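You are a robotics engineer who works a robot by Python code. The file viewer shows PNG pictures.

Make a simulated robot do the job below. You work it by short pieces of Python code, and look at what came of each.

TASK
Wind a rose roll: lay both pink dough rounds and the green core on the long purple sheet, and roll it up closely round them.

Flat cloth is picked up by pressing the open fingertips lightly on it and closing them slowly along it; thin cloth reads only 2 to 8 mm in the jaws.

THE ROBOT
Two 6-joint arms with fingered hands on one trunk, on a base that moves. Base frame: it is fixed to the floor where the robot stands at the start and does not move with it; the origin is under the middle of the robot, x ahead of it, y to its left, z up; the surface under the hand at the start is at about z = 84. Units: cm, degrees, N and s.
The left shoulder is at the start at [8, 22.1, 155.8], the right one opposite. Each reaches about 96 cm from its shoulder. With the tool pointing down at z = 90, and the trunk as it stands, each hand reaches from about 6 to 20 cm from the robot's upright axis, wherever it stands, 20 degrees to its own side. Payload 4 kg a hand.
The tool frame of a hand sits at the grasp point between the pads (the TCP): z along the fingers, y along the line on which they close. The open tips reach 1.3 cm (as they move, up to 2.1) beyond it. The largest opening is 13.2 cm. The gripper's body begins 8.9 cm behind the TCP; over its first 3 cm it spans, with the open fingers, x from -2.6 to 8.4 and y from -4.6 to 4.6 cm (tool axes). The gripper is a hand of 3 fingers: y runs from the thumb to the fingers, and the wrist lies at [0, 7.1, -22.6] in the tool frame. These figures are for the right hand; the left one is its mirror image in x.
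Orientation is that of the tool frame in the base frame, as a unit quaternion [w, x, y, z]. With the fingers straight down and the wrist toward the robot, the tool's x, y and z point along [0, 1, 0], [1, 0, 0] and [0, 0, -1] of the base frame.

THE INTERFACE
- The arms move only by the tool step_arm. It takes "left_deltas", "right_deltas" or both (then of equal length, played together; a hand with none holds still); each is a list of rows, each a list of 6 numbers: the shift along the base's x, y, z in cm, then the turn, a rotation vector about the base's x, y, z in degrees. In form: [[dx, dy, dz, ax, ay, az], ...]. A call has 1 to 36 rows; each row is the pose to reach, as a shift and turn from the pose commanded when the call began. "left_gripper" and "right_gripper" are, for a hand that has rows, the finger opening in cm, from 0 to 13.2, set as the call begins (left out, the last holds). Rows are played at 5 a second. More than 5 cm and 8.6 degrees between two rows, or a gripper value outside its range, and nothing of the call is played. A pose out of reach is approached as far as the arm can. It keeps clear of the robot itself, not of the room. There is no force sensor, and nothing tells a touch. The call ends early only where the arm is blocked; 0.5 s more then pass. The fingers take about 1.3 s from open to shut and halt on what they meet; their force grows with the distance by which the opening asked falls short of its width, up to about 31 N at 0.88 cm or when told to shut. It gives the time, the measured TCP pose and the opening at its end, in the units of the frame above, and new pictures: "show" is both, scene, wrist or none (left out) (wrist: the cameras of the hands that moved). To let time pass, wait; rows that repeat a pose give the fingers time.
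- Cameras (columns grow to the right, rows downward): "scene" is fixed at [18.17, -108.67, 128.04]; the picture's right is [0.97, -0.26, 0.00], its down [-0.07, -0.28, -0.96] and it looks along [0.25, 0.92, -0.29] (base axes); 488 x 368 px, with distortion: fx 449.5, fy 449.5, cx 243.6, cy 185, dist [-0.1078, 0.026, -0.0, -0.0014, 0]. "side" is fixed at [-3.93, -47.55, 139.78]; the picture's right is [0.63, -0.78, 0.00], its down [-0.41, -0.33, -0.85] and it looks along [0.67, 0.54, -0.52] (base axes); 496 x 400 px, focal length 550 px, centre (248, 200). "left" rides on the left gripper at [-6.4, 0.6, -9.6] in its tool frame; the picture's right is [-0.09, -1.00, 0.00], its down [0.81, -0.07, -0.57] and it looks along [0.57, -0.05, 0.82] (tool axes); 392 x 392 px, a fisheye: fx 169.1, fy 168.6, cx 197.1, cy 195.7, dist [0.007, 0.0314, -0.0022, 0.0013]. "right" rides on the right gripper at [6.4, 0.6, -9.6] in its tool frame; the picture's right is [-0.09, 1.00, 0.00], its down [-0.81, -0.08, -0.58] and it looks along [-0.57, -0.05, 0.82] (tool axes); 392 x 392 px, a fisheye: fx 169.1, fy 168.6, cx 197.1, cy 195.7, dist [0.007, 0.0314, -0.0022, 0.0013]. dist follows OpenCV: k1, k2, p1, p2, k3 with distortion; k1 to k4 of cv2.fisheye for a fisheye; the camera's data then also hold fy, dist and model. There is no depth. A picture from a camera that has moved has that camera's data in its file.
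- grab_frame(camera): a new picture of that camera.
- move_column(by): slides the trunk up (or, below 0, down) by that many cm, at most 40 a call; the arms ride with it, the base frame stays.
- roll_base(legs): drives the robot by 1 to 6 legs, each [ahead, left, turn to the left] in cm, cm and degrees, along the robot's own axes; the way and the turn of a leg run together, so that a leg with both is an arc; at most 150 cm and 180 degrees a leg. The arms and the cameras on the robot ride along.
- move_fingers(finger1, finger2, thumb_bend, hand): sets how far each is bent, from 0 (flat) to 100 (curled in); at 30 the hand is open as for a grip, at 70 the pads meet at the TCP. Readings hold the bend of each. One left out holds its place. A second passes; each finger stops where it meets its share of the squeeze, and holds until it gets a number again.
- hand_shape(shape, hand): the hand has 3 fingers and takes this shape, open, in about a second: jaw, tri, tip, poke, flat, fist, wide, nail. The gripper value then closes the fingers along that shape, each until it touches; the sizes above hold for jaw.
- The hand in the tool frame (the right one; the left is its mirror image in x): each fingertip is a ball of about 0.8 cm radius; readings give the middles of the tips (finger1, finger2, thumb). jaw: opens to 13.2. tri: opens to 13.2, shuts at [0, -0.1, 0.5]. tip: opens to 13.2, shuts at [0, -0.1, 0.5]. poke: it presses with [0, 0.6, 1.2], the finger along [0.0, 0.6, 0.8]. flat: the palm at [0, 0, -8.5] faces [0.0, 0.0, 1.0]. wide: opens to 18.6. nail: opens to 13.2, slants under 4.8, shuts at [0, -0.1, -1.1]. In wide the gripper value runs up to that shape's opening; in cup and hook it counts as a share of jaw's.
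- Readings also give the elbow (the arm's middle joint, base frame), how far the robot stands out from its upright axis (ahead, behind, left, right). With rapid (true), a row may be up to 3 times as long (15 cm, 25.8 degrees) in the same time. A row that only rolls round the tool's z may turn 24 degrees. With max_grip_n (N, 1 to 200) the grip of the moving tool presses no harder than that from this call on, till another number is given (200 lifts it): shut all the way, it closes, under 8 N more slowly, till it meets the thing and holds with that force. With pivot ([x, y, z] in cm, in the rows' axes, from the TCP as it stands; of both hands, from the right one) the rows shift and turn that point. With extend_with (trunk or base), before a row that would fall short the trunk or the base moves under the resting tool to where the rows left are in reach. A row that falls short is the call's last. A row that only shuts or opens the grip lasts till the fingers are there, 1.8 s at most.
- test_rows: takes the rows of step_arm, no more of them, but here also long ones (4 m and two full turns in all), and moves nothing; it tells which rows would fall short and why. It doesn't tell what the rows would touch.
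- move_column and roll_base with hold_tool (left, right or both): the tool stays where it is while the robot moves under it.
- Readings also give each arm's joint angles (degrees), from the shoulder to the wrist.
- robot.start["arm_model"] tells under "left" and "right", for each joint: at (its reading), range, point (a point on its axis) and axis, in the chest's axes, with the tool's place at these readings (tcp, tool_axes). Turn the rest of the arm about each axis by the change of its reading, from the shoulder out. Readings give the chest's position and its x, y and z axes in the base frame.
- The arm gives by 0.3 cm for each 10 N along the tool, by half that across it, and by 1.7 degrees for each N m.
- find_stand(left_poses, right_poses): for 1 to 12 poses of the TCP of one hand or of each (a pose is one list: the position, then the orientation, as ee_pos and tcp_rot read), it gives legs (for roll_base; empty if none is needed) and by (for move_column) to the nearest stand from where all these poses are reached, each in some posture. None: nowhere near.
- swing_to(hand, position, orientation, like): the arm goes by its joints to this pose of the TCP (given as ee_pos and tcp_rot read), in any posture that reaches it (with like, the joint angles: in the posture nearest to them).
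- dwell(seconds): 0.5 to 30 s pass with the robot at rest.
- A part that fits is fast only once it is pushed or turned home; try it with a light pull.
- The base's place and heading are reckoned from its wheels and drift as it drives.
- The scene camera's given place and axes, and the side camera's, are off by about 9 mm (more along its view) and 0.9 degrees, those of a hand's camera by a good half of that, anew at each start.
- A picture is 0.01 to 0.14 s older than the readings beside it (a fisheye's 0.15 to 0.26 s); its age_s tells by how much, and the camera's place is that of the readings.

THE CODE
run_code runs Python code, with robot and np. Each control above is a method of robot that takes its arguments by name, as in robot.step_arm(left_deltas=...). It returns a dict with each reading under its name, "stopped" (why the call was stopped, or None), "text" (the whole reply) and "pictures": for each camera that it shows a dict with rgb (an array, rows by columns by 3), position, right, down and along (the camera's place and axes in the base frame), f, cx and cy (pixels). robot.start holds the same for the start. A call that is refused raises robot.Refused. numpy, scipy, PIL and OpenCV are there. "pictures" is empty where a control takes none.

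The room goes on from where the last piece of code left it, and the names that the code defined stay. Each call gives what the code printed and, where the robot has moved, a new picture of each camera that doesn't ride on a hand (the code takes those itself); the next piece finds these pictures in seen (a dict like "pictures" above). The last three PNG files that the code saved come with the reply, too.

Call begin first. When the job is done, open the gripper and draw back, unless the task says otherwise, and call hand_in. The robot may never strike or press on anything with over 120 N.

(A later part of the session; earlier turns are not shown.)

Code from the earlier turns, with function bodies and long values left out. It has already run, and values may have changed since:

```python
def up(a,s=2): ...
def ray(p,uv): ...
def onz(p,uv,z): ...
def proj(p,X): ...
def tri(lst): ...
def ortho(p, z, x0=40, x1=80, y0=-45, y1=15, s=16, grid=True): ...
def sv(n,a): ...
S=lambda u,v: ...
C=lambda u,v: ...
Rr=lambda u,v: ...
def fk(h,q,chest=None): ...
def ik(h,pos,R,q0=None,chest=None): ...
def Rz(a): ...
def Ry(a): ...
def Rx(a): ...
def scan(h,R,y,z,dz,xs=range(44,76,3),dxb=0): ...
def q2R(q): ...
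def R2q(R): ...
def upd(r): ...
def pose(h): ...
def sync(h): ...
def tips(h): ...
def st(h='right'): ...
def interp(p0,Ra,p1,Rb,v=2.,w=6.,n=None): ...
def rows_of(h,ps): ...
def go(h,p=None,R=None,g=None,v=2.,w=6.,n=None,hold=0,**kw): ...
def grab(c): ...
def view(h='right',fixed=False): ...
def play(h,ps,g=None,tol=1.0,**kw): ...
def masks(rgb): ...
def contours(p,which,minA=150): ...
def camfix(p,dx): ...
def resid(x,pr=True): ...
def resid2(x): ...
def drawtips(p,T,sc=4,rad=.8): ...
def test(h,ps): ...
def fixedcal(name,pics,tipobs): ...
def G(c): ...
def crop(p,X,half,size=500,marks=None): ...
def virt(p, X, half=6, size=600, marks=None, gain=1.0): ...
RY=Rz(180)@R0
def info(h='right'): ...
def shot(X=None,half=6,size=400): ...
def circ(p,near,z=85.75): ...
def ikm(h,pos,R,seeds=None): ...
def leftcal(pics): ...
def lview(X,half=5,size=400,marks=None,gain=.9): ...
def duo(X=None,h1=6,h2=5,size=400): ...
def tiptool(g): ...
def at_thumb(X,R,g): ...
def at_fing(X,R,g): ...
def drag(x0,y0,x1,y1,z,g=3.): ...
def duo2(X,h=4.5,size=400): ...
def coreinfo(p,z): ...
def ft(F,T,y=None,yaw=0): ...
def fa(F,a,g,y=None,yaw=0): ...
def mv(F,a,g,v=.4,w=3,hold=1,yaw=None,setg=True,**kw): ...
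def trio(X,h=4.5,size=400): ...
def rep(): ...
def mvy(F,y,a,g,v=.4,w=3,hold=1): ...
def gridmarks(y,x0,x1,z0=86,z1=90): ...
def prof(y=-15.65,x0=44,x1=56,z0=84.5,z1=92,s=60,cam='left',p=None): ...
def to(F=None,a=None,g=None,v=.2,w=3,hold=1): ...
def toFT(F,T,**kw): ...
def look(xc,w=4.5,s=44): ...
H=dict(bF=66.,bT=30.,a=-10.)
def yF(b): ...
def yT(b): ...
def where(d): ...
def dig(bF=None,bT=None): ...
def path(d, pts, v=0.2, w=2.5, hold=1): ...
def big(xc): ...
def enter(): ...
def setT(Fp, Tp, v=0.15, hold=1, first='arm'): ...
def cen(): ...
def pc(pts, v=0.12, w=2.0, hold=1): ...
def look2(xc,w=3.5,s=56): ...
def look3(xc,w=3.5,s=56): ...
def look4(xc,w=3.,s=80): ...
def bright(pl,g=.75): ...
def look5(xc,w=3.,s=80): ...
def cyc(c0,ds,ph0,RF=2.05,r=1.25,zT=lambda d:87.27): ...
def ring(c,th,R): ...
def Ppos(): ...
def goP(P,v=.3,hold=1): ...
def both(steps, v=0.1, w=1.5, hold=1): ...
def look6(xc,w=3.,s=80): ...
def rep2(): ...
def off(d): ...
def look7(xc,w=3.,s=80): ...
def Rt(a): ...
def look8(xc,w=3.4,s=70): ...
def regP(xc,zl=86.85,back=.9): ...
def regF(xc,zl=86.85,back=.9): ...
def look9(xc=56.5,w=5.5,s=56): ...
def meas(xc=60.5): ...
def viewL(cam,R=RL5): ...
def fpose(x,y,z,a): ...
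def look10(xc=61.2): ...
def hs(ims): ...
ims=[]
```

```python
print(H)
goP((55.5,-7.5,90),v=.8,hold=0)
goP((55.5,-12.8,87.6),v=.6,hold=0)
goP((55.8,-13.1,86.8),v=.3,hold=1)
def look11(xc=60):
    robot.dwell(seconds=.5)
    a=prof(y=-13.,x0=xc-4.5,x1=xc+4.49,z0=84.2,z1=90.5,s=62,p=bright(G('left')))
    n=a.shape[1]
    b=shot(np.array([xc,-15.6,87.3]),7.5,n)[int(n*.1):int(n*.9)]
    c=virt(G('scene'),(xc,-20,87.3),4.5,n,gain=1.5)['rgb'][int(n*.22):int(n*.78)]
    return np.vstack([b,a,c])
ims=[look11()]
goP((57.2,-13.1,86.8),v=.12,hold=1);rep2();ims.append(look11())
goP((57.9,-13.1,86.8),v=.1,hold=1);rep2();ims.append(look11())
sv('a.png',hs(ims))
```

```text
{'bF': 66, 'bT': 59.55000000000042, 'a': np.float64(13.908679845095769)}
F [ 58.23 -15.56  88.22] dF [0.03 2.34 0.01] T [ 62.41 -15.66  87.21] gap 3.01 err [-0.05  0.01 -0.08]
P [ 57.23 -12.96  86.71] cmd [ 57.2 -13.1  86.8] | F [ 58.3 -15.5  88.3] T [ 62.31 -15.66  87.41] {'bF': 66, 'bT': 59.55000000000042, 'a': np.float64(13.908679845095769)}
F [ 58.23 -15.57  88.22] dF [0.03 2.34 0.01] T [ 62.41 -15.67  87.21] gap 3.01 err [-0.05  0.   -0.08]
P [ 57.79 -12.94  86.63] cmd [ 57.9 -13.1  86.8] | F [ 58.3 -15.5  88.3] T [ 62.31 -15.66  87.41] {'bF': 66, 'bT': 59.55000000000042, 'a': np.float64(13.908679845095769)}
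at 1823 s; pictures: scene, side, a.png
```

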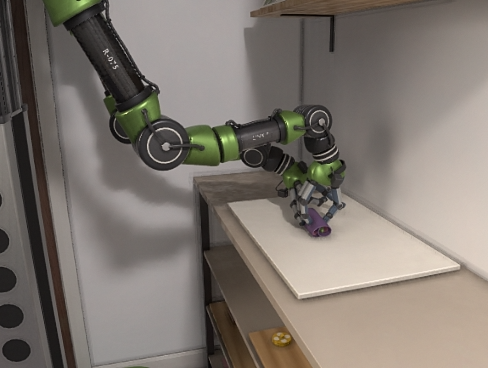

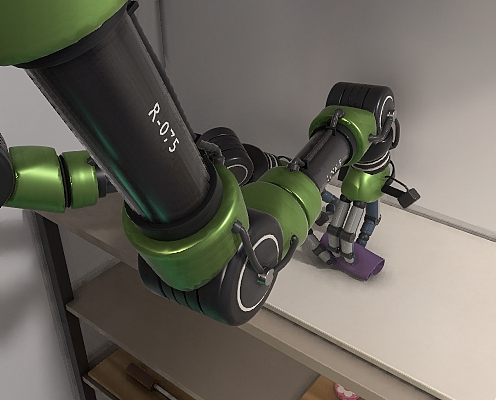

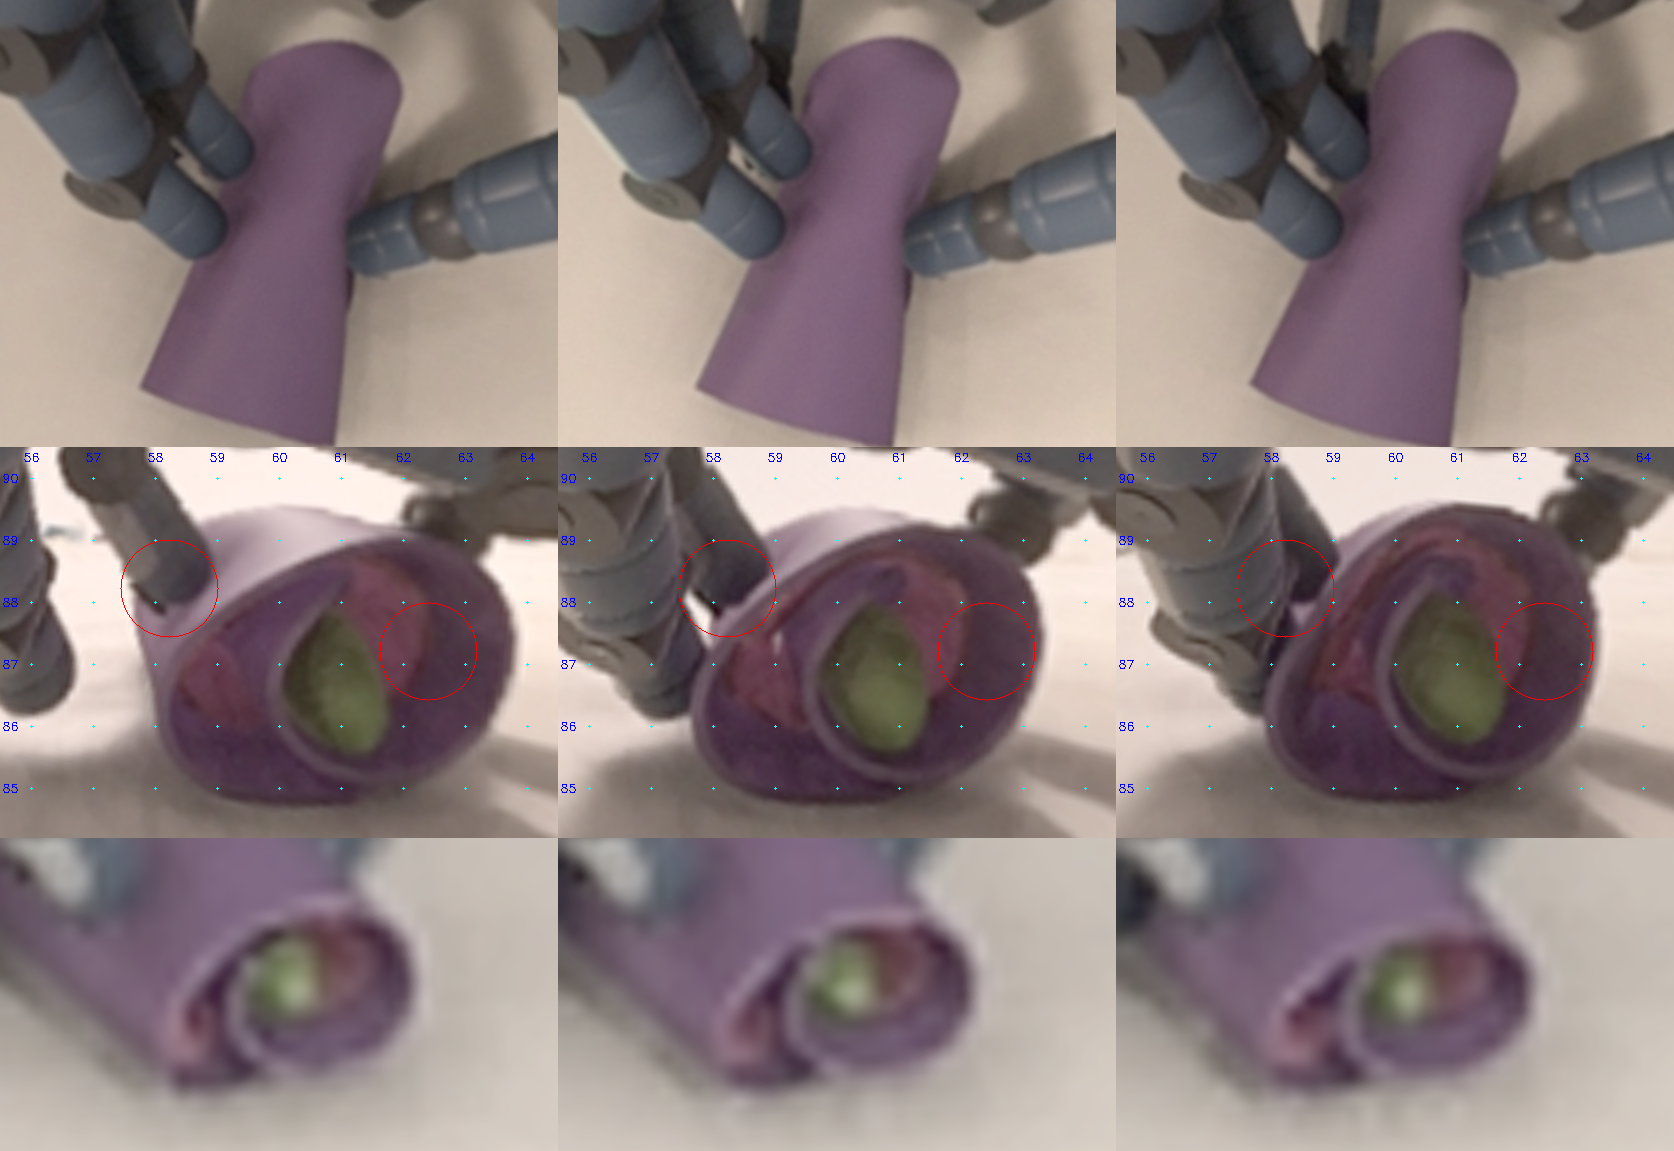

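```python
goP((56.4,-13.1,86.85),v=.2,hold=1)
ims=[look11()]
# finish the pinch turn, then free the thumb
setT((58.75,88.45),(62.85,87.0),v=.08);rep();ims.append(look11())
dig(bT=50);dig(bT=34)
Fw=where('F');path('F',[(Fw[0],Fw[2],0)],v=.2,w=2);rep2();ims.append(look11())
sv('a.png',hs(ims))
```

```text
F [ 58.72 -15.65  88.55] dF [0.07 2.34 0.01] T [ 62.78 -15.83  86.97] gap 3.09 err [-0.01 -0.08  0.1 ]
F [ 58.67 -15.47  88.36] dF [0.02 2.34 0.  ] T [ 66.96 -15.75  88.46] gap 6.89 err [-0.06  0.09 -0.09]
P [ 56.31 -13.06  86.63] cmd [ 56.4  -13.1   86.85] | F [ 58.75 -15.5   88.45] T [ 67.03 -15.76  88.55] {'bF': 66, 'bT': 34, 'a': 0}
at 1834 s; pictures: scene, side, a.png
```

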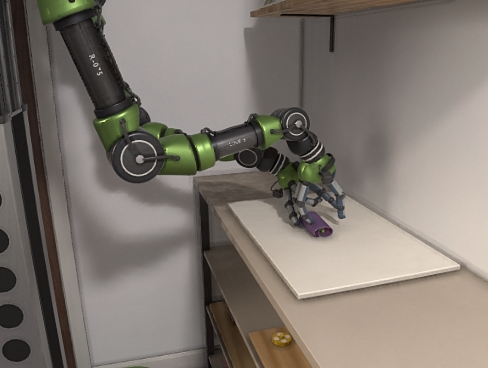

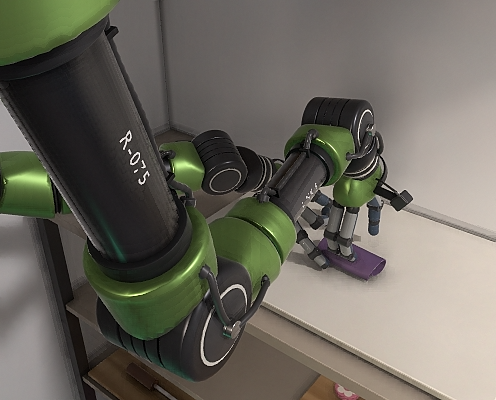

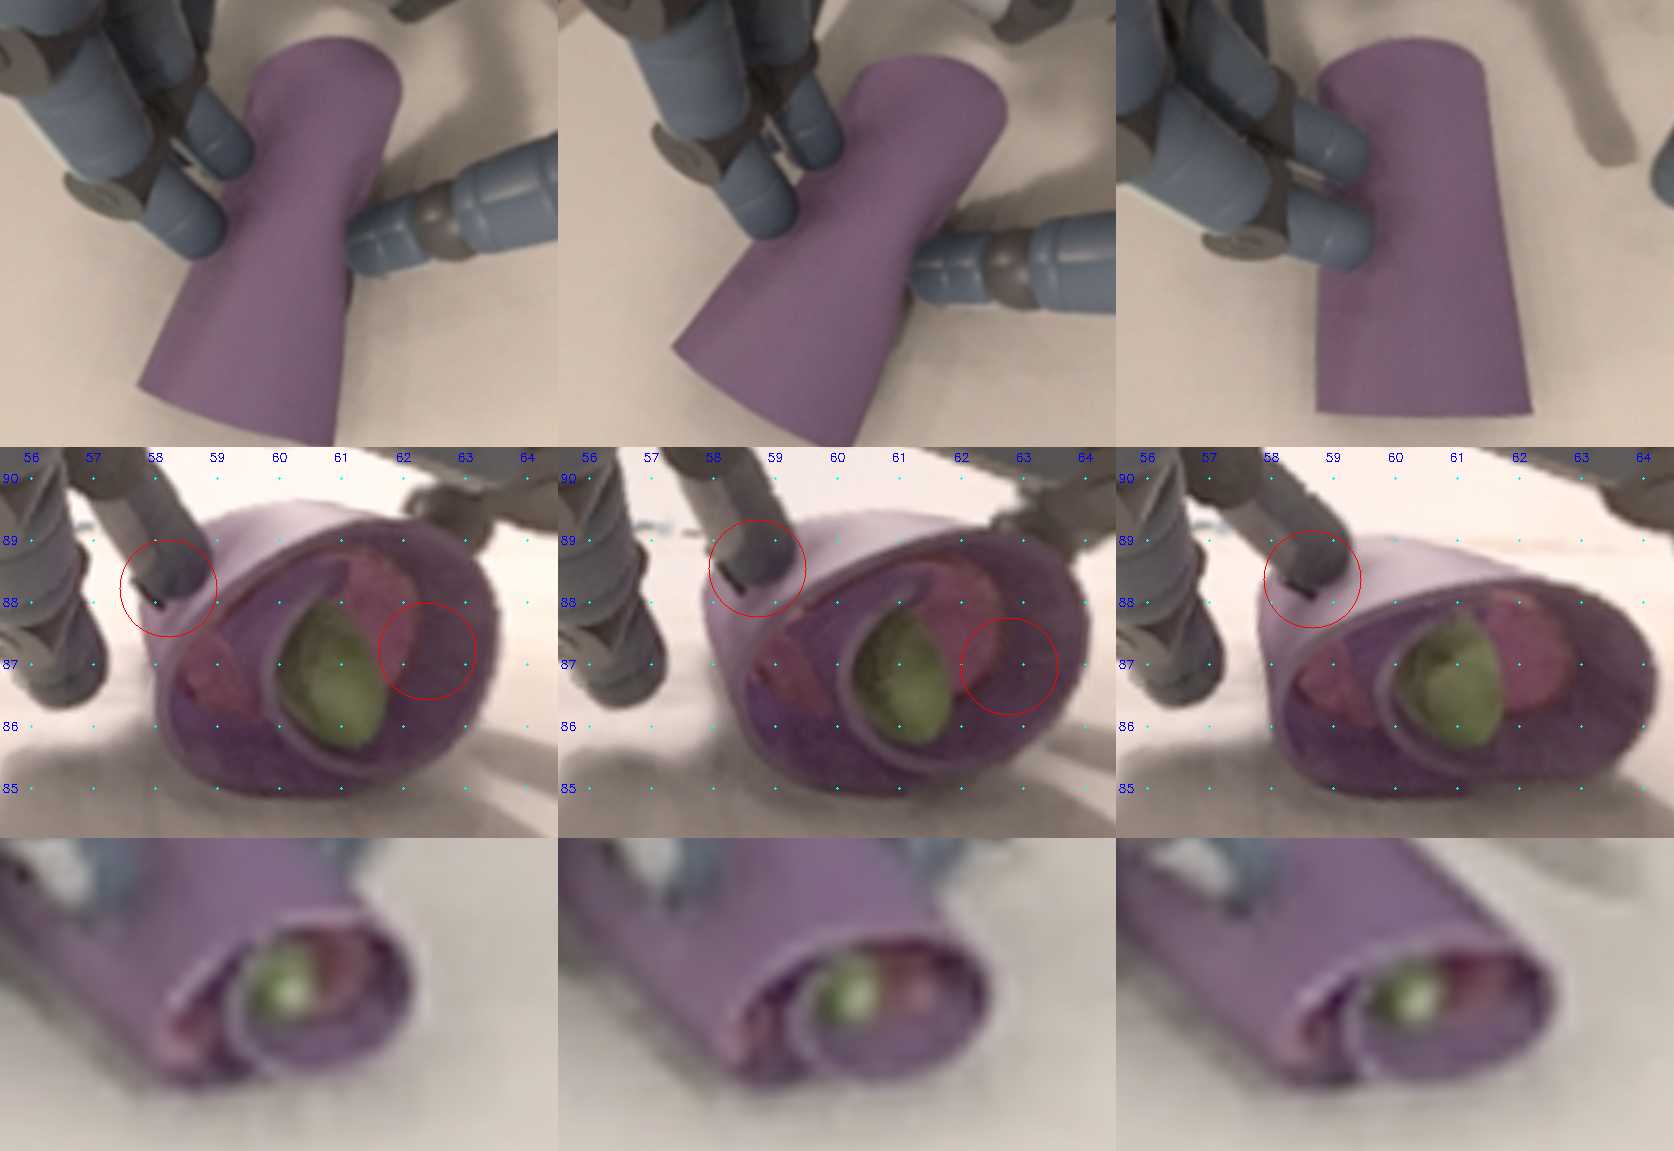

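```python
ims=[]
yQ=-13.1
both([((59.9,88.75,-4),(56.9,yQ,86.9))],v=.1);rep2();ims.append(look11(61))
both([((61.2,89.0,-4),(57.6,yQ,86.9))],v=.1);rep2();ims.append(look11(61))
both([((62.5,89.05,-4),(58.3,yQ,86.9))],v=.1);rep2();ims.append(look11(62))
sv('a.png',hs(ims))
```

```text
F [ 59.93 -15.57  88.77] dF [-0.    2.34  0.  ] T [ 68.2  -15.76  89.47] gap 6.89 err [0.05 0.   0.03]
P [ 56.86 -12.98  86.84] cmd [ 56.9 -13.1  86.9] | F [ 59.9  -15.5   88.75] T [ 68.16 -15.76  89.43] {'bF': 66, 'bT': 34, 'a': -4}
F [ 61.14 -15.58  89.01] dF [-0.    2.34 -0.  ] T [ 69.41 -15.77  89.69] gap 6.88 err [-0.04 -0.01  0.01]
P [ 57.62 -12.99  86.69] cmd [ 57.6 -13.1  86.9] | F [ 61.2 -15.5  89. ] T [ 69.46 -15.76  89.68] {'bF': 66, 'bT': 34, 'a': -4}
F [ 62.45 -15.48  89.11] dF [-0.    2.34  0.  ] T [ 70.72 -15.67  89.81] gap 6.9 err [-0.03  0.09  0.07]
P [ 58.39 -12.9   86.81] cmd [ 58.3 -13.1  86.9] | F [ 62.5  -15.5   89.05] T [ 70.76 -15.76  89.73] {'bF': 66, 'bT': 34, 'a': -4}
at 1844 s; pictures: scene, side, a.png
```

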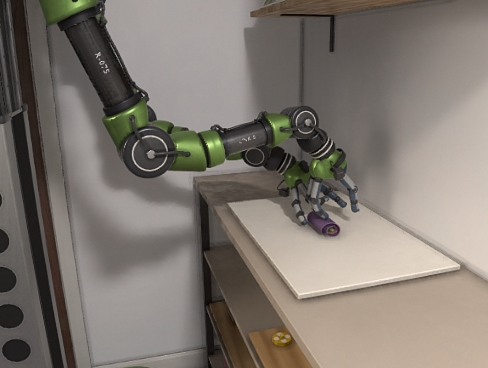

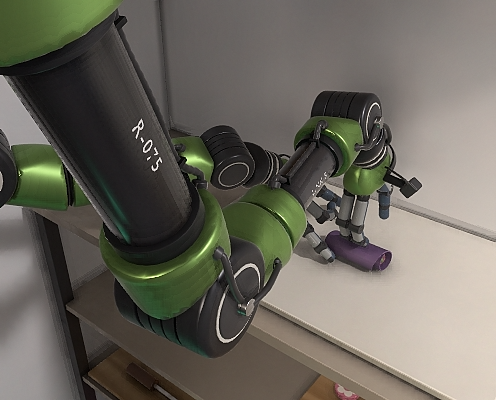

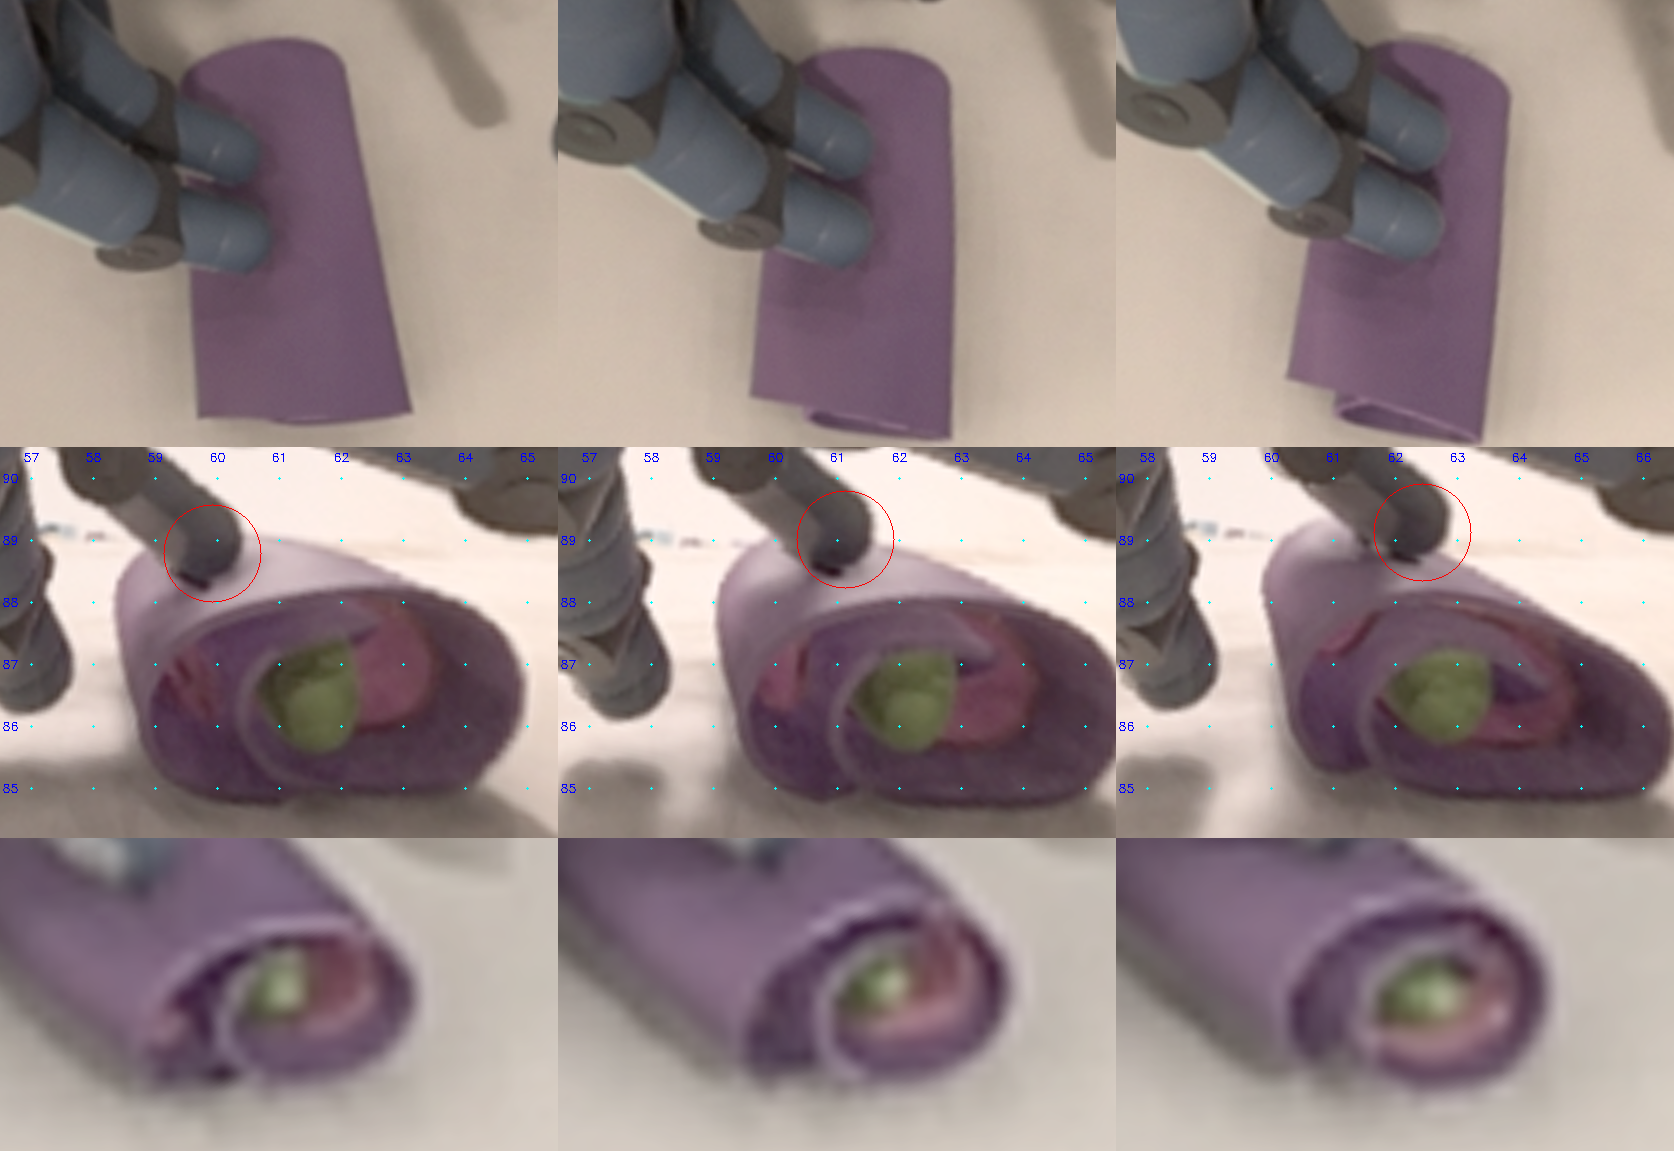

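```python
ims=[]
both([((63.3,89.05,-4),(59.4,yQ,86.9))],v=.1);rep2();ims.append(look11(62.5))
goP((59.9,yQ,86.9),v=.1)
path('F',[(63.3,90.6,-4)],v=.15);rep2();ims.append(look11(62.5))
sv('a.png',hs(ims))
sv('b.png',ortho(bright(G('right')),87.4,56,70,-24,-7,s=45))
```

```text
F [ 63.17 -15.6   88.99] dF [-0.    2.34  0.  ] T [ 71.44 -15.79  89.69] gap 6.9 err [-0.11 -0.03 -0.05]
P [ 59.36 -12.9   86.62] cmd [ 59.4 -13.1  86.9] | F [ 63.3  -15.5   89.05] T [ 71.56 -15.76  89.73] {'bF': 66, 'bT': 34, 'a': -4}
F [ 63.36 -15.7   90.55] dF [-0.    2.34  0.  ] T [ 71.63 -15.89  91.25] gap 6.9 err [ 0.08 -0.13 -0.04]
P [ 59.98 -13.02  86.65] cmd [ 59.9 -13.1  86.9] | F [ 63.3 -15.5  90.6] T [ 71.56 -15.76  91.28] {'bF': 66, 'bT': 34, 'a': -4}
at 1852 s; pictures: scene, side, a.png, b.png
```

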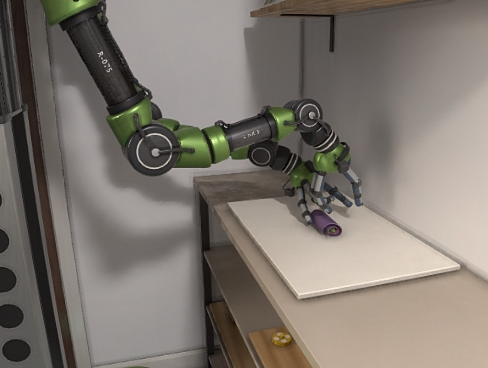

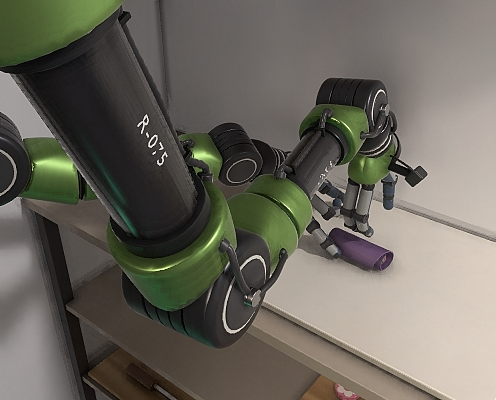

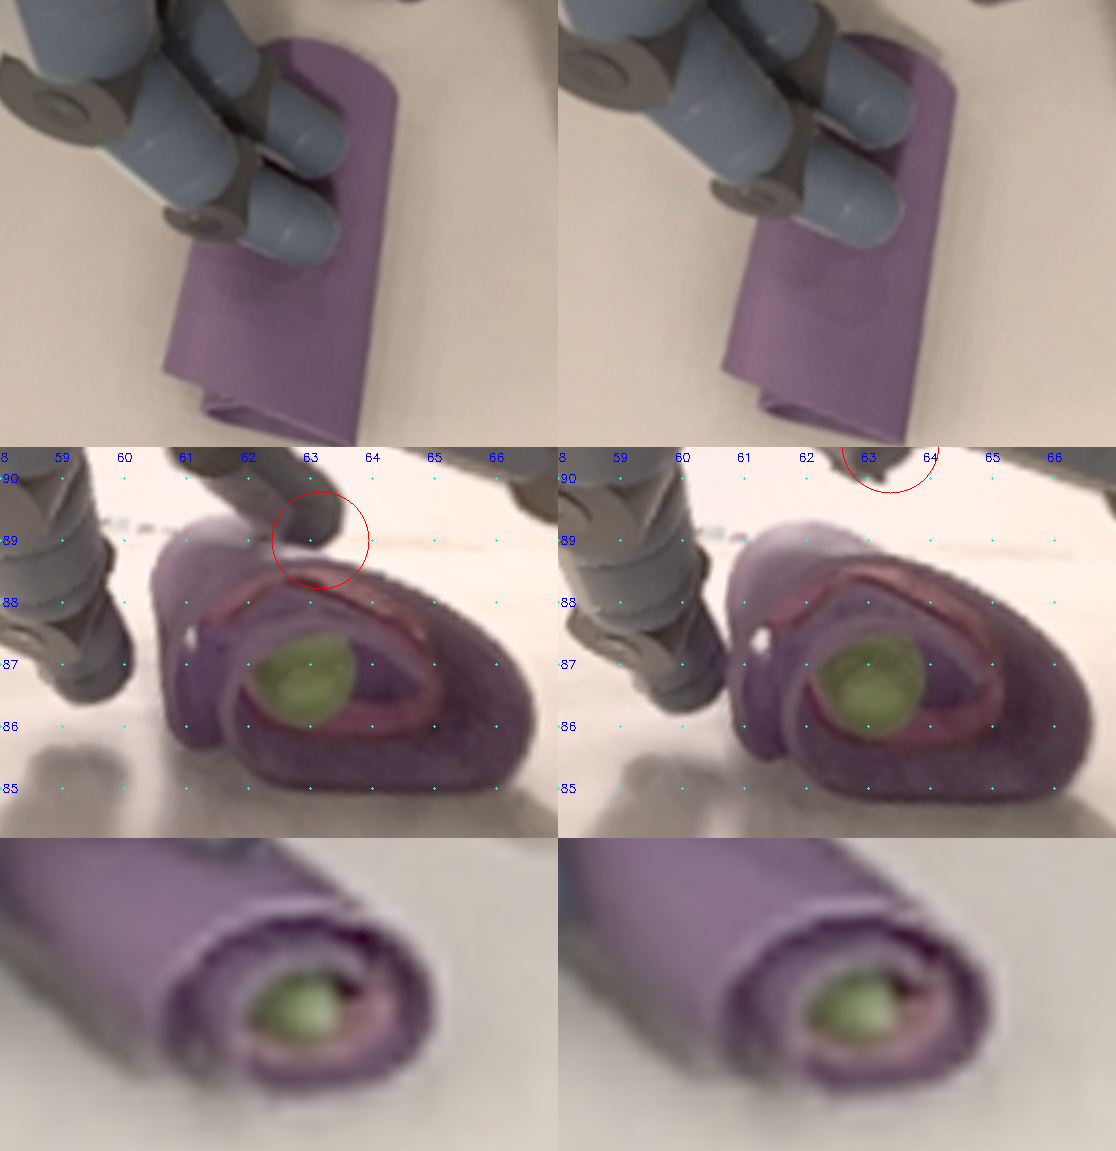

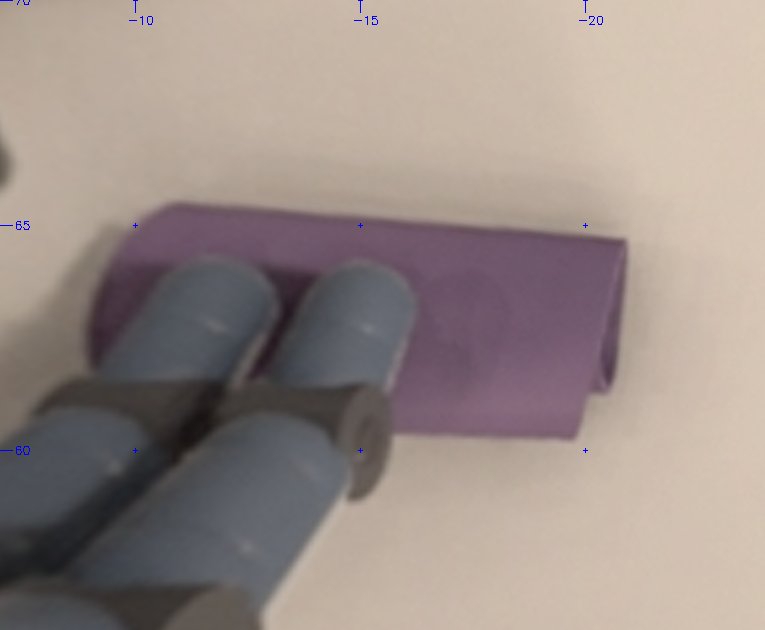

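```python
goP((59.0,-12.5,87.2),v=.3,hold=0)
goP((59.0,-7,90),v=.8,hold=0)
RL6=Rz(20)@Rx(-66)@RY
pv=np.array([63.6,4.0,90.0])-RL6@np.array([-6.4,.6,-9.6])
r=robot.test_rows(left_deltas=rows_of('left',[(pv,RL6)]));print(r['text'][:500])
viewL((63.6,4.0,90.0),RL6)
YC=-15.6;YAW=-3.5
path('F',[(59.6,90.6,0)],v=.4,w=2)
setT((59.6,90.6),(66.4,90.3),v=.3)
aa=H['a'];path('F',[(59.6,88.1,aa)],v=.3)
ims=[look11(63)]
setT((60.6,88.1),(66.1,87.5),v=.1)
setT((60.9,87.9),(65.7,87.4),v=.1);rep();ims.append(look11(63))
setT((60.9,87.3),(65.5,87.1),v=.08);rep();ims.append(look11(63))
sv('a.png',hs(ims))
```

```text
every row is in reach
left fingertips at the last pose, as now bent (base frame): [[61.2, -9.0, 90.6], [69.2, -4.1, 94.0], [75.6, -4.0, 91.7]]
F [ 60.76 -15.7   87.97] dF [0.07 2.34 0.  ] T [ 65.51 -15.95  87.36] gap 3.54 err [-0.12 -0.03  0.07]
F [ 60.87 -15.59  87.29] dF [0.07 2.34 0.01] T [ 65.65 -15.8   87.06] gap 3.43 err [-0.01  0.08 -0.01]
at 1874 s; pictures: scene, side, a.png
```

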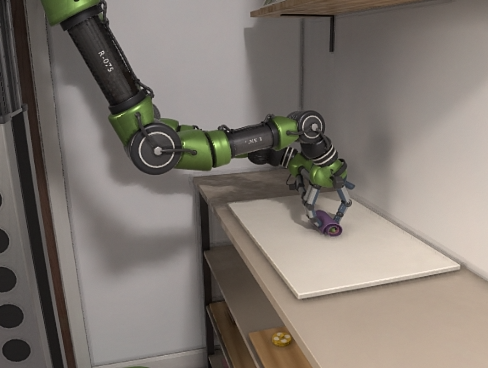

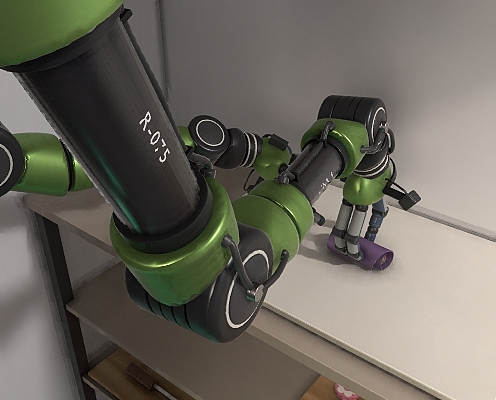

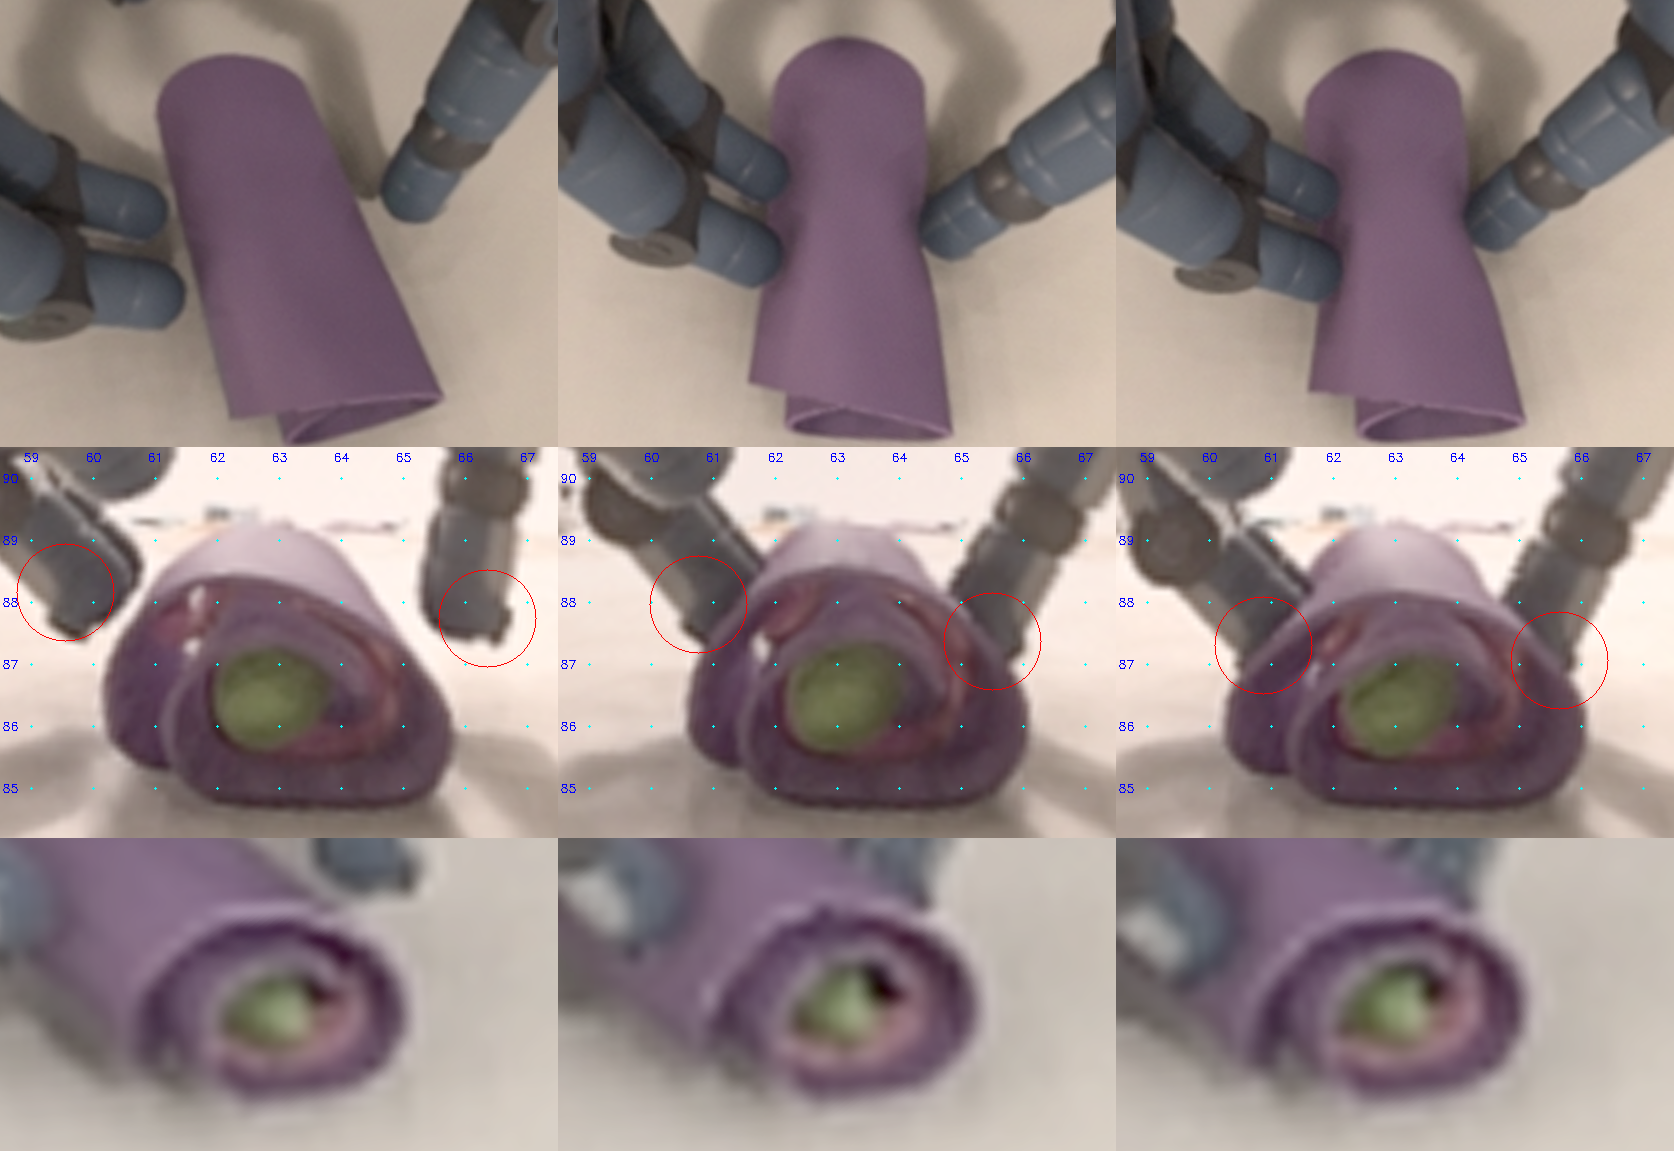

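```python
setT((59.7,87.3),(66.4,87.1),v=.15,first='thumb')
ims=[look11(63)]
setT((59.6,86.62),(66.4,86.6),v=.15)
setT((60.3,86.62),(66.1,86.6),v=.1)
setT((60.7,86.62),(65.7,86.6),v=.08);rep();ims.append(look11(63))
setT((60.95,86.62),(65.4,86.6),v=.08);rep();ims.append(look11(63))
sv('a.png',hs(ims))
```

```text
F [ 60.54 -15.69  86.6 ] dF [ 0.08  2.34 -0.01] T [ 65.68 -15.9   86.53] gap 3.8 err [-0.14 -0.02 -0.02]
F [ 60.77 -15.74  86.65] dF [ 0.08  2.34 -0.01] T [ 65.43 -15.95  86.52] gap 3.36 err [-0.16 -0.07  0.04]
at 1888 s; pictures: scene, side, a.png
```

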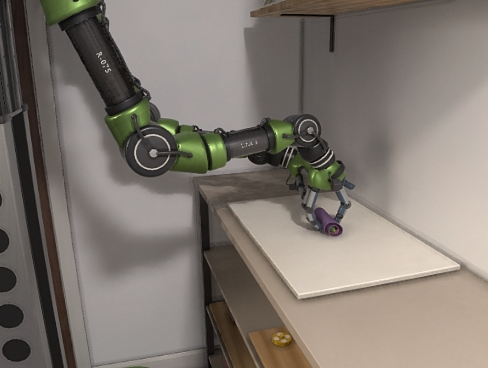

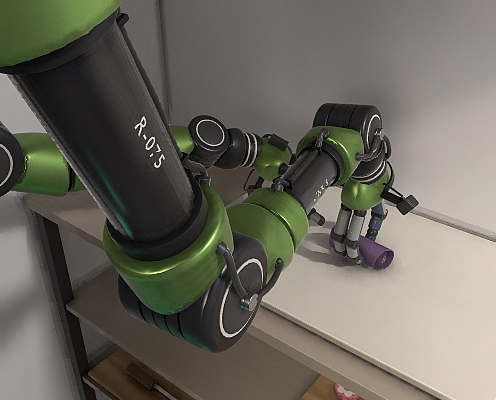

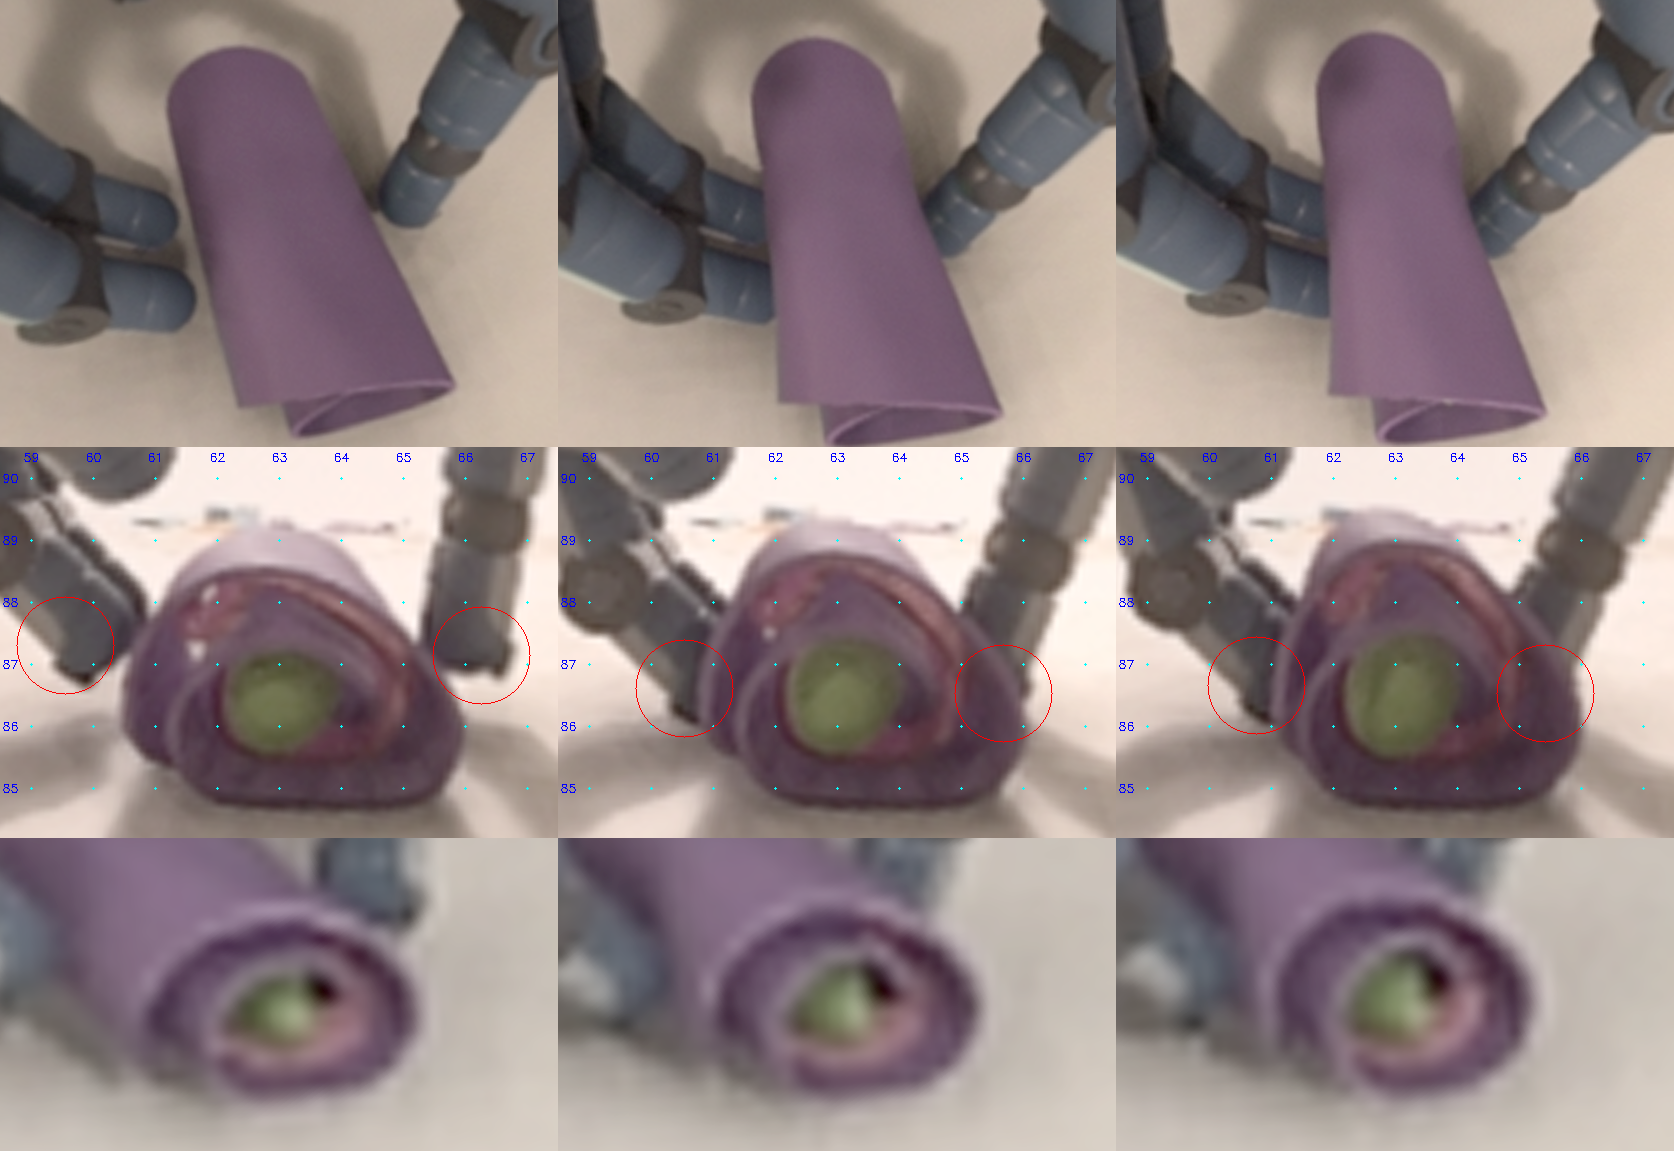

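```python
ims=[]
setT((60.6,86.68),(65.25,86.8),v=.08)
setT((60.25,86.72),(64.95,87.2),v=.08);rep();ims.append(look11(62.5))
setT((59.85,86.78),(64.5,87.65),v=.08);rep();ims.append(look11(62.5))
setT((59.45,86.85),(64.0,88.05),v=.08);rep();ims.append(look11(62.5))
sv('a.png',hs(ims))
```

```text
F [ 60.13 -15.63  86.85] dF [ 0.08  2.34 -0.  ] T [ 64.93 -15.86  87.29] gap 3.48 err [-0.1   0.04  0.14]
F [ 59.71 -15.68  86.7 ] dF [ 0.07  2.34 -0.01] T [ 64.45 -15.89  87.55] gap 3.48 err [-0.13 -0.01 -0.07]
F [ 59.44 -15.82  86.88] dF [ 0.08  2.34 -0.02] T [ 64.12 -16.03  88.04] gap 3.52 err [ 0.01 -0.15  0.04]
at 1897 s; pictures: scene, side, a.png
```

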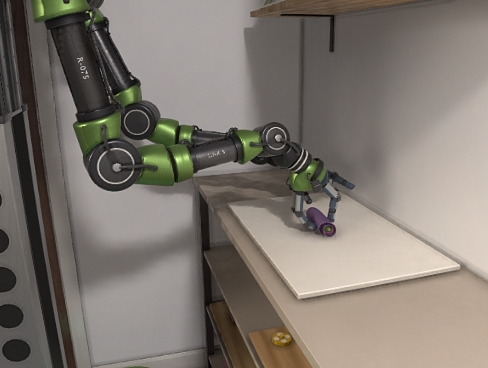

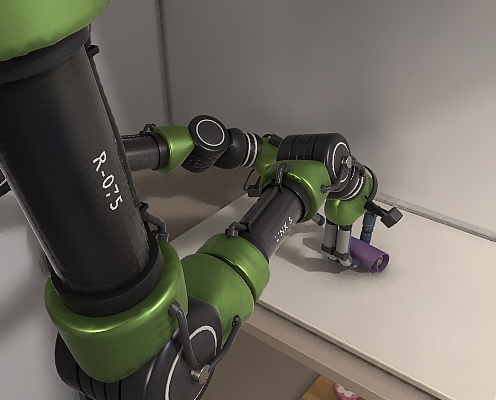

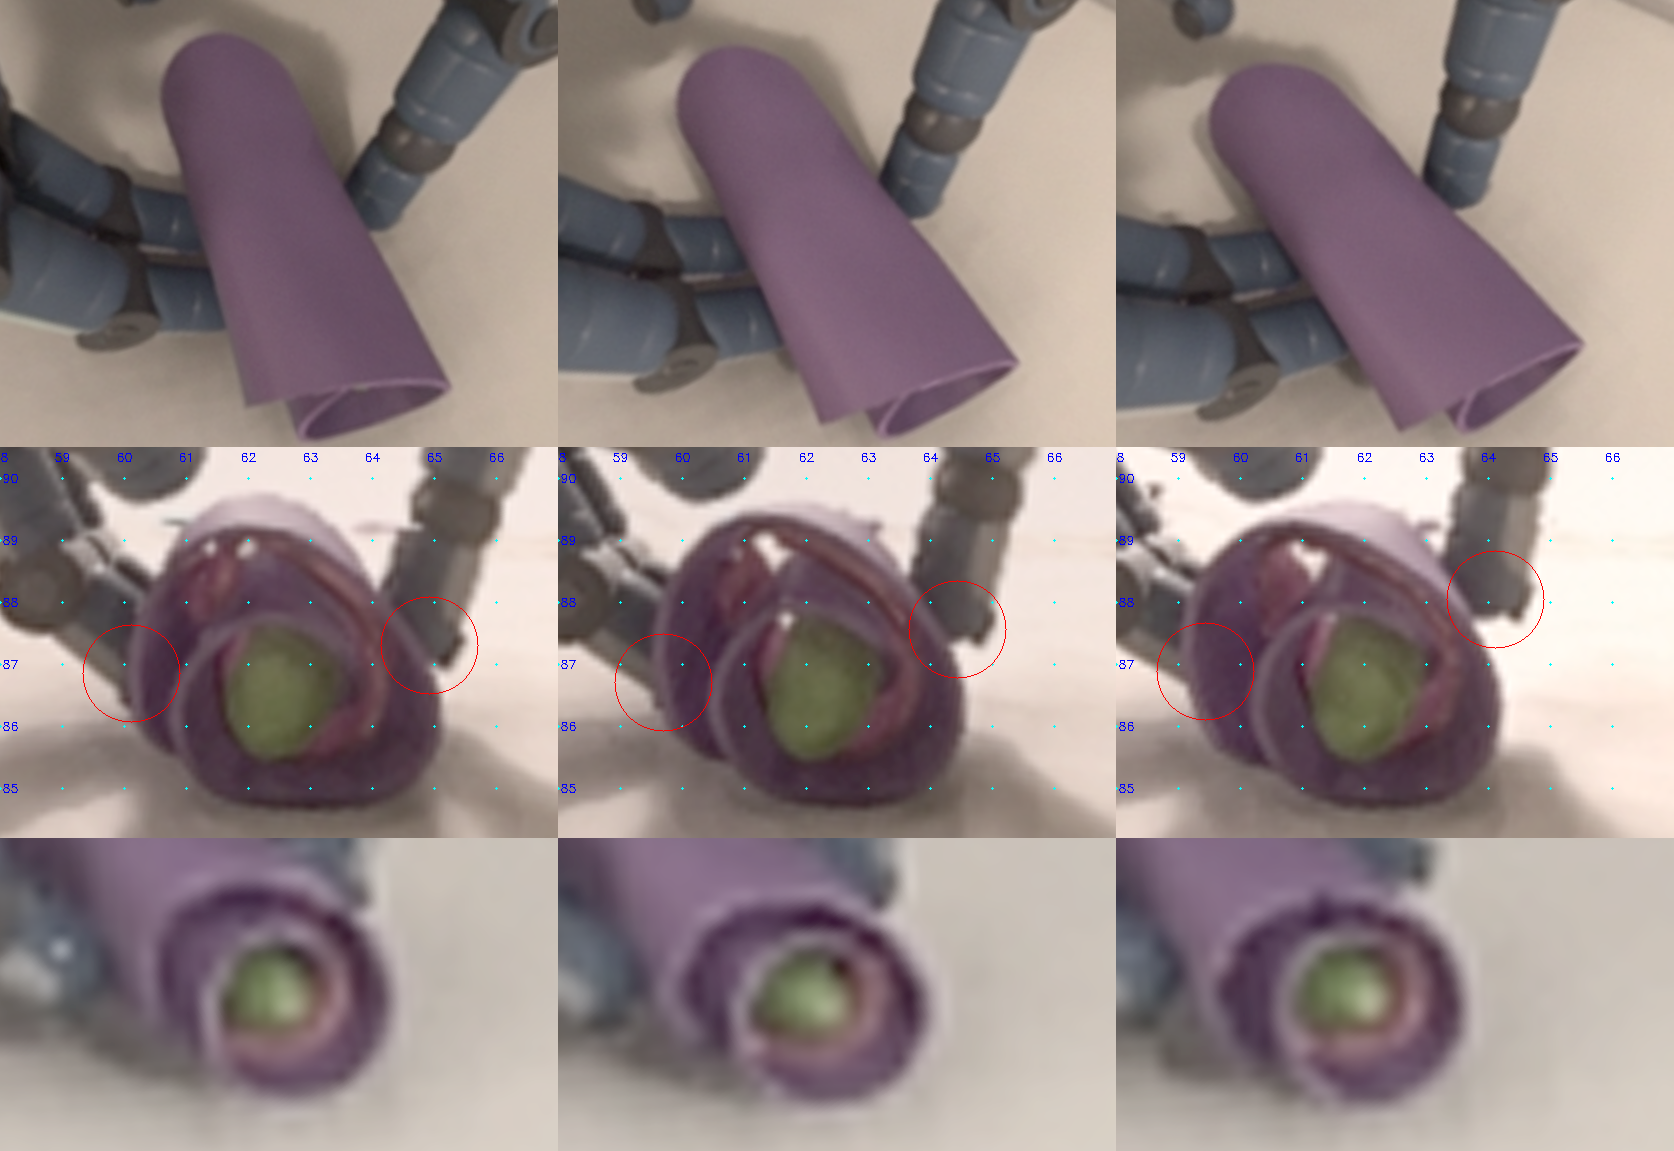

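```python
ims=[]
setT((59.9,86.78),(64.55,87.6),v=.08)
setT((60.35,86.72),(65.0,87.15),v=.08)
setT((60.85,86.65),(65.45,86.62),v=.08);rep();ims.append(look11(63))
setT((60.85,86.68),(66.1,86.7),v=.1,first='thumb')
setT((60.85,86.8),(66.0,87.7),v=.1)
setT((60.9,86.8),(65.45,87.65),v=.1);rep();ims.append(look11(63))
setT((61.25,86.72),(65.85,87.15),v=.08)
setT((61.6,86.65),(66.2,86.62),v=.08);rep();ims.append(look11(63))
sv('a.png',hs(ims))
```

```text
F [ 60.8  -15.66  86.74] dF [ 0.07  2.34 -0.01] T [ 65.41 -15.82  86.64] gap 3.41 err [-0.03  0.01  0.09]
F [ 60.73 -15.64  86.79] dF [ 0.08  2.34 -0.02] T [ 65.36 -15.82  87.65] gap 3.48 err [-0.15  0.03 -0.01]
F [ 61.31 -15.69  86.81] dF [ 0.2   2.41 -0.03] T [ 66.14 -15.91  86.83] gap 3.49 err [-0.16 -0.06  0.18]
at 1913 s; pictures: scene, side, a.png
```

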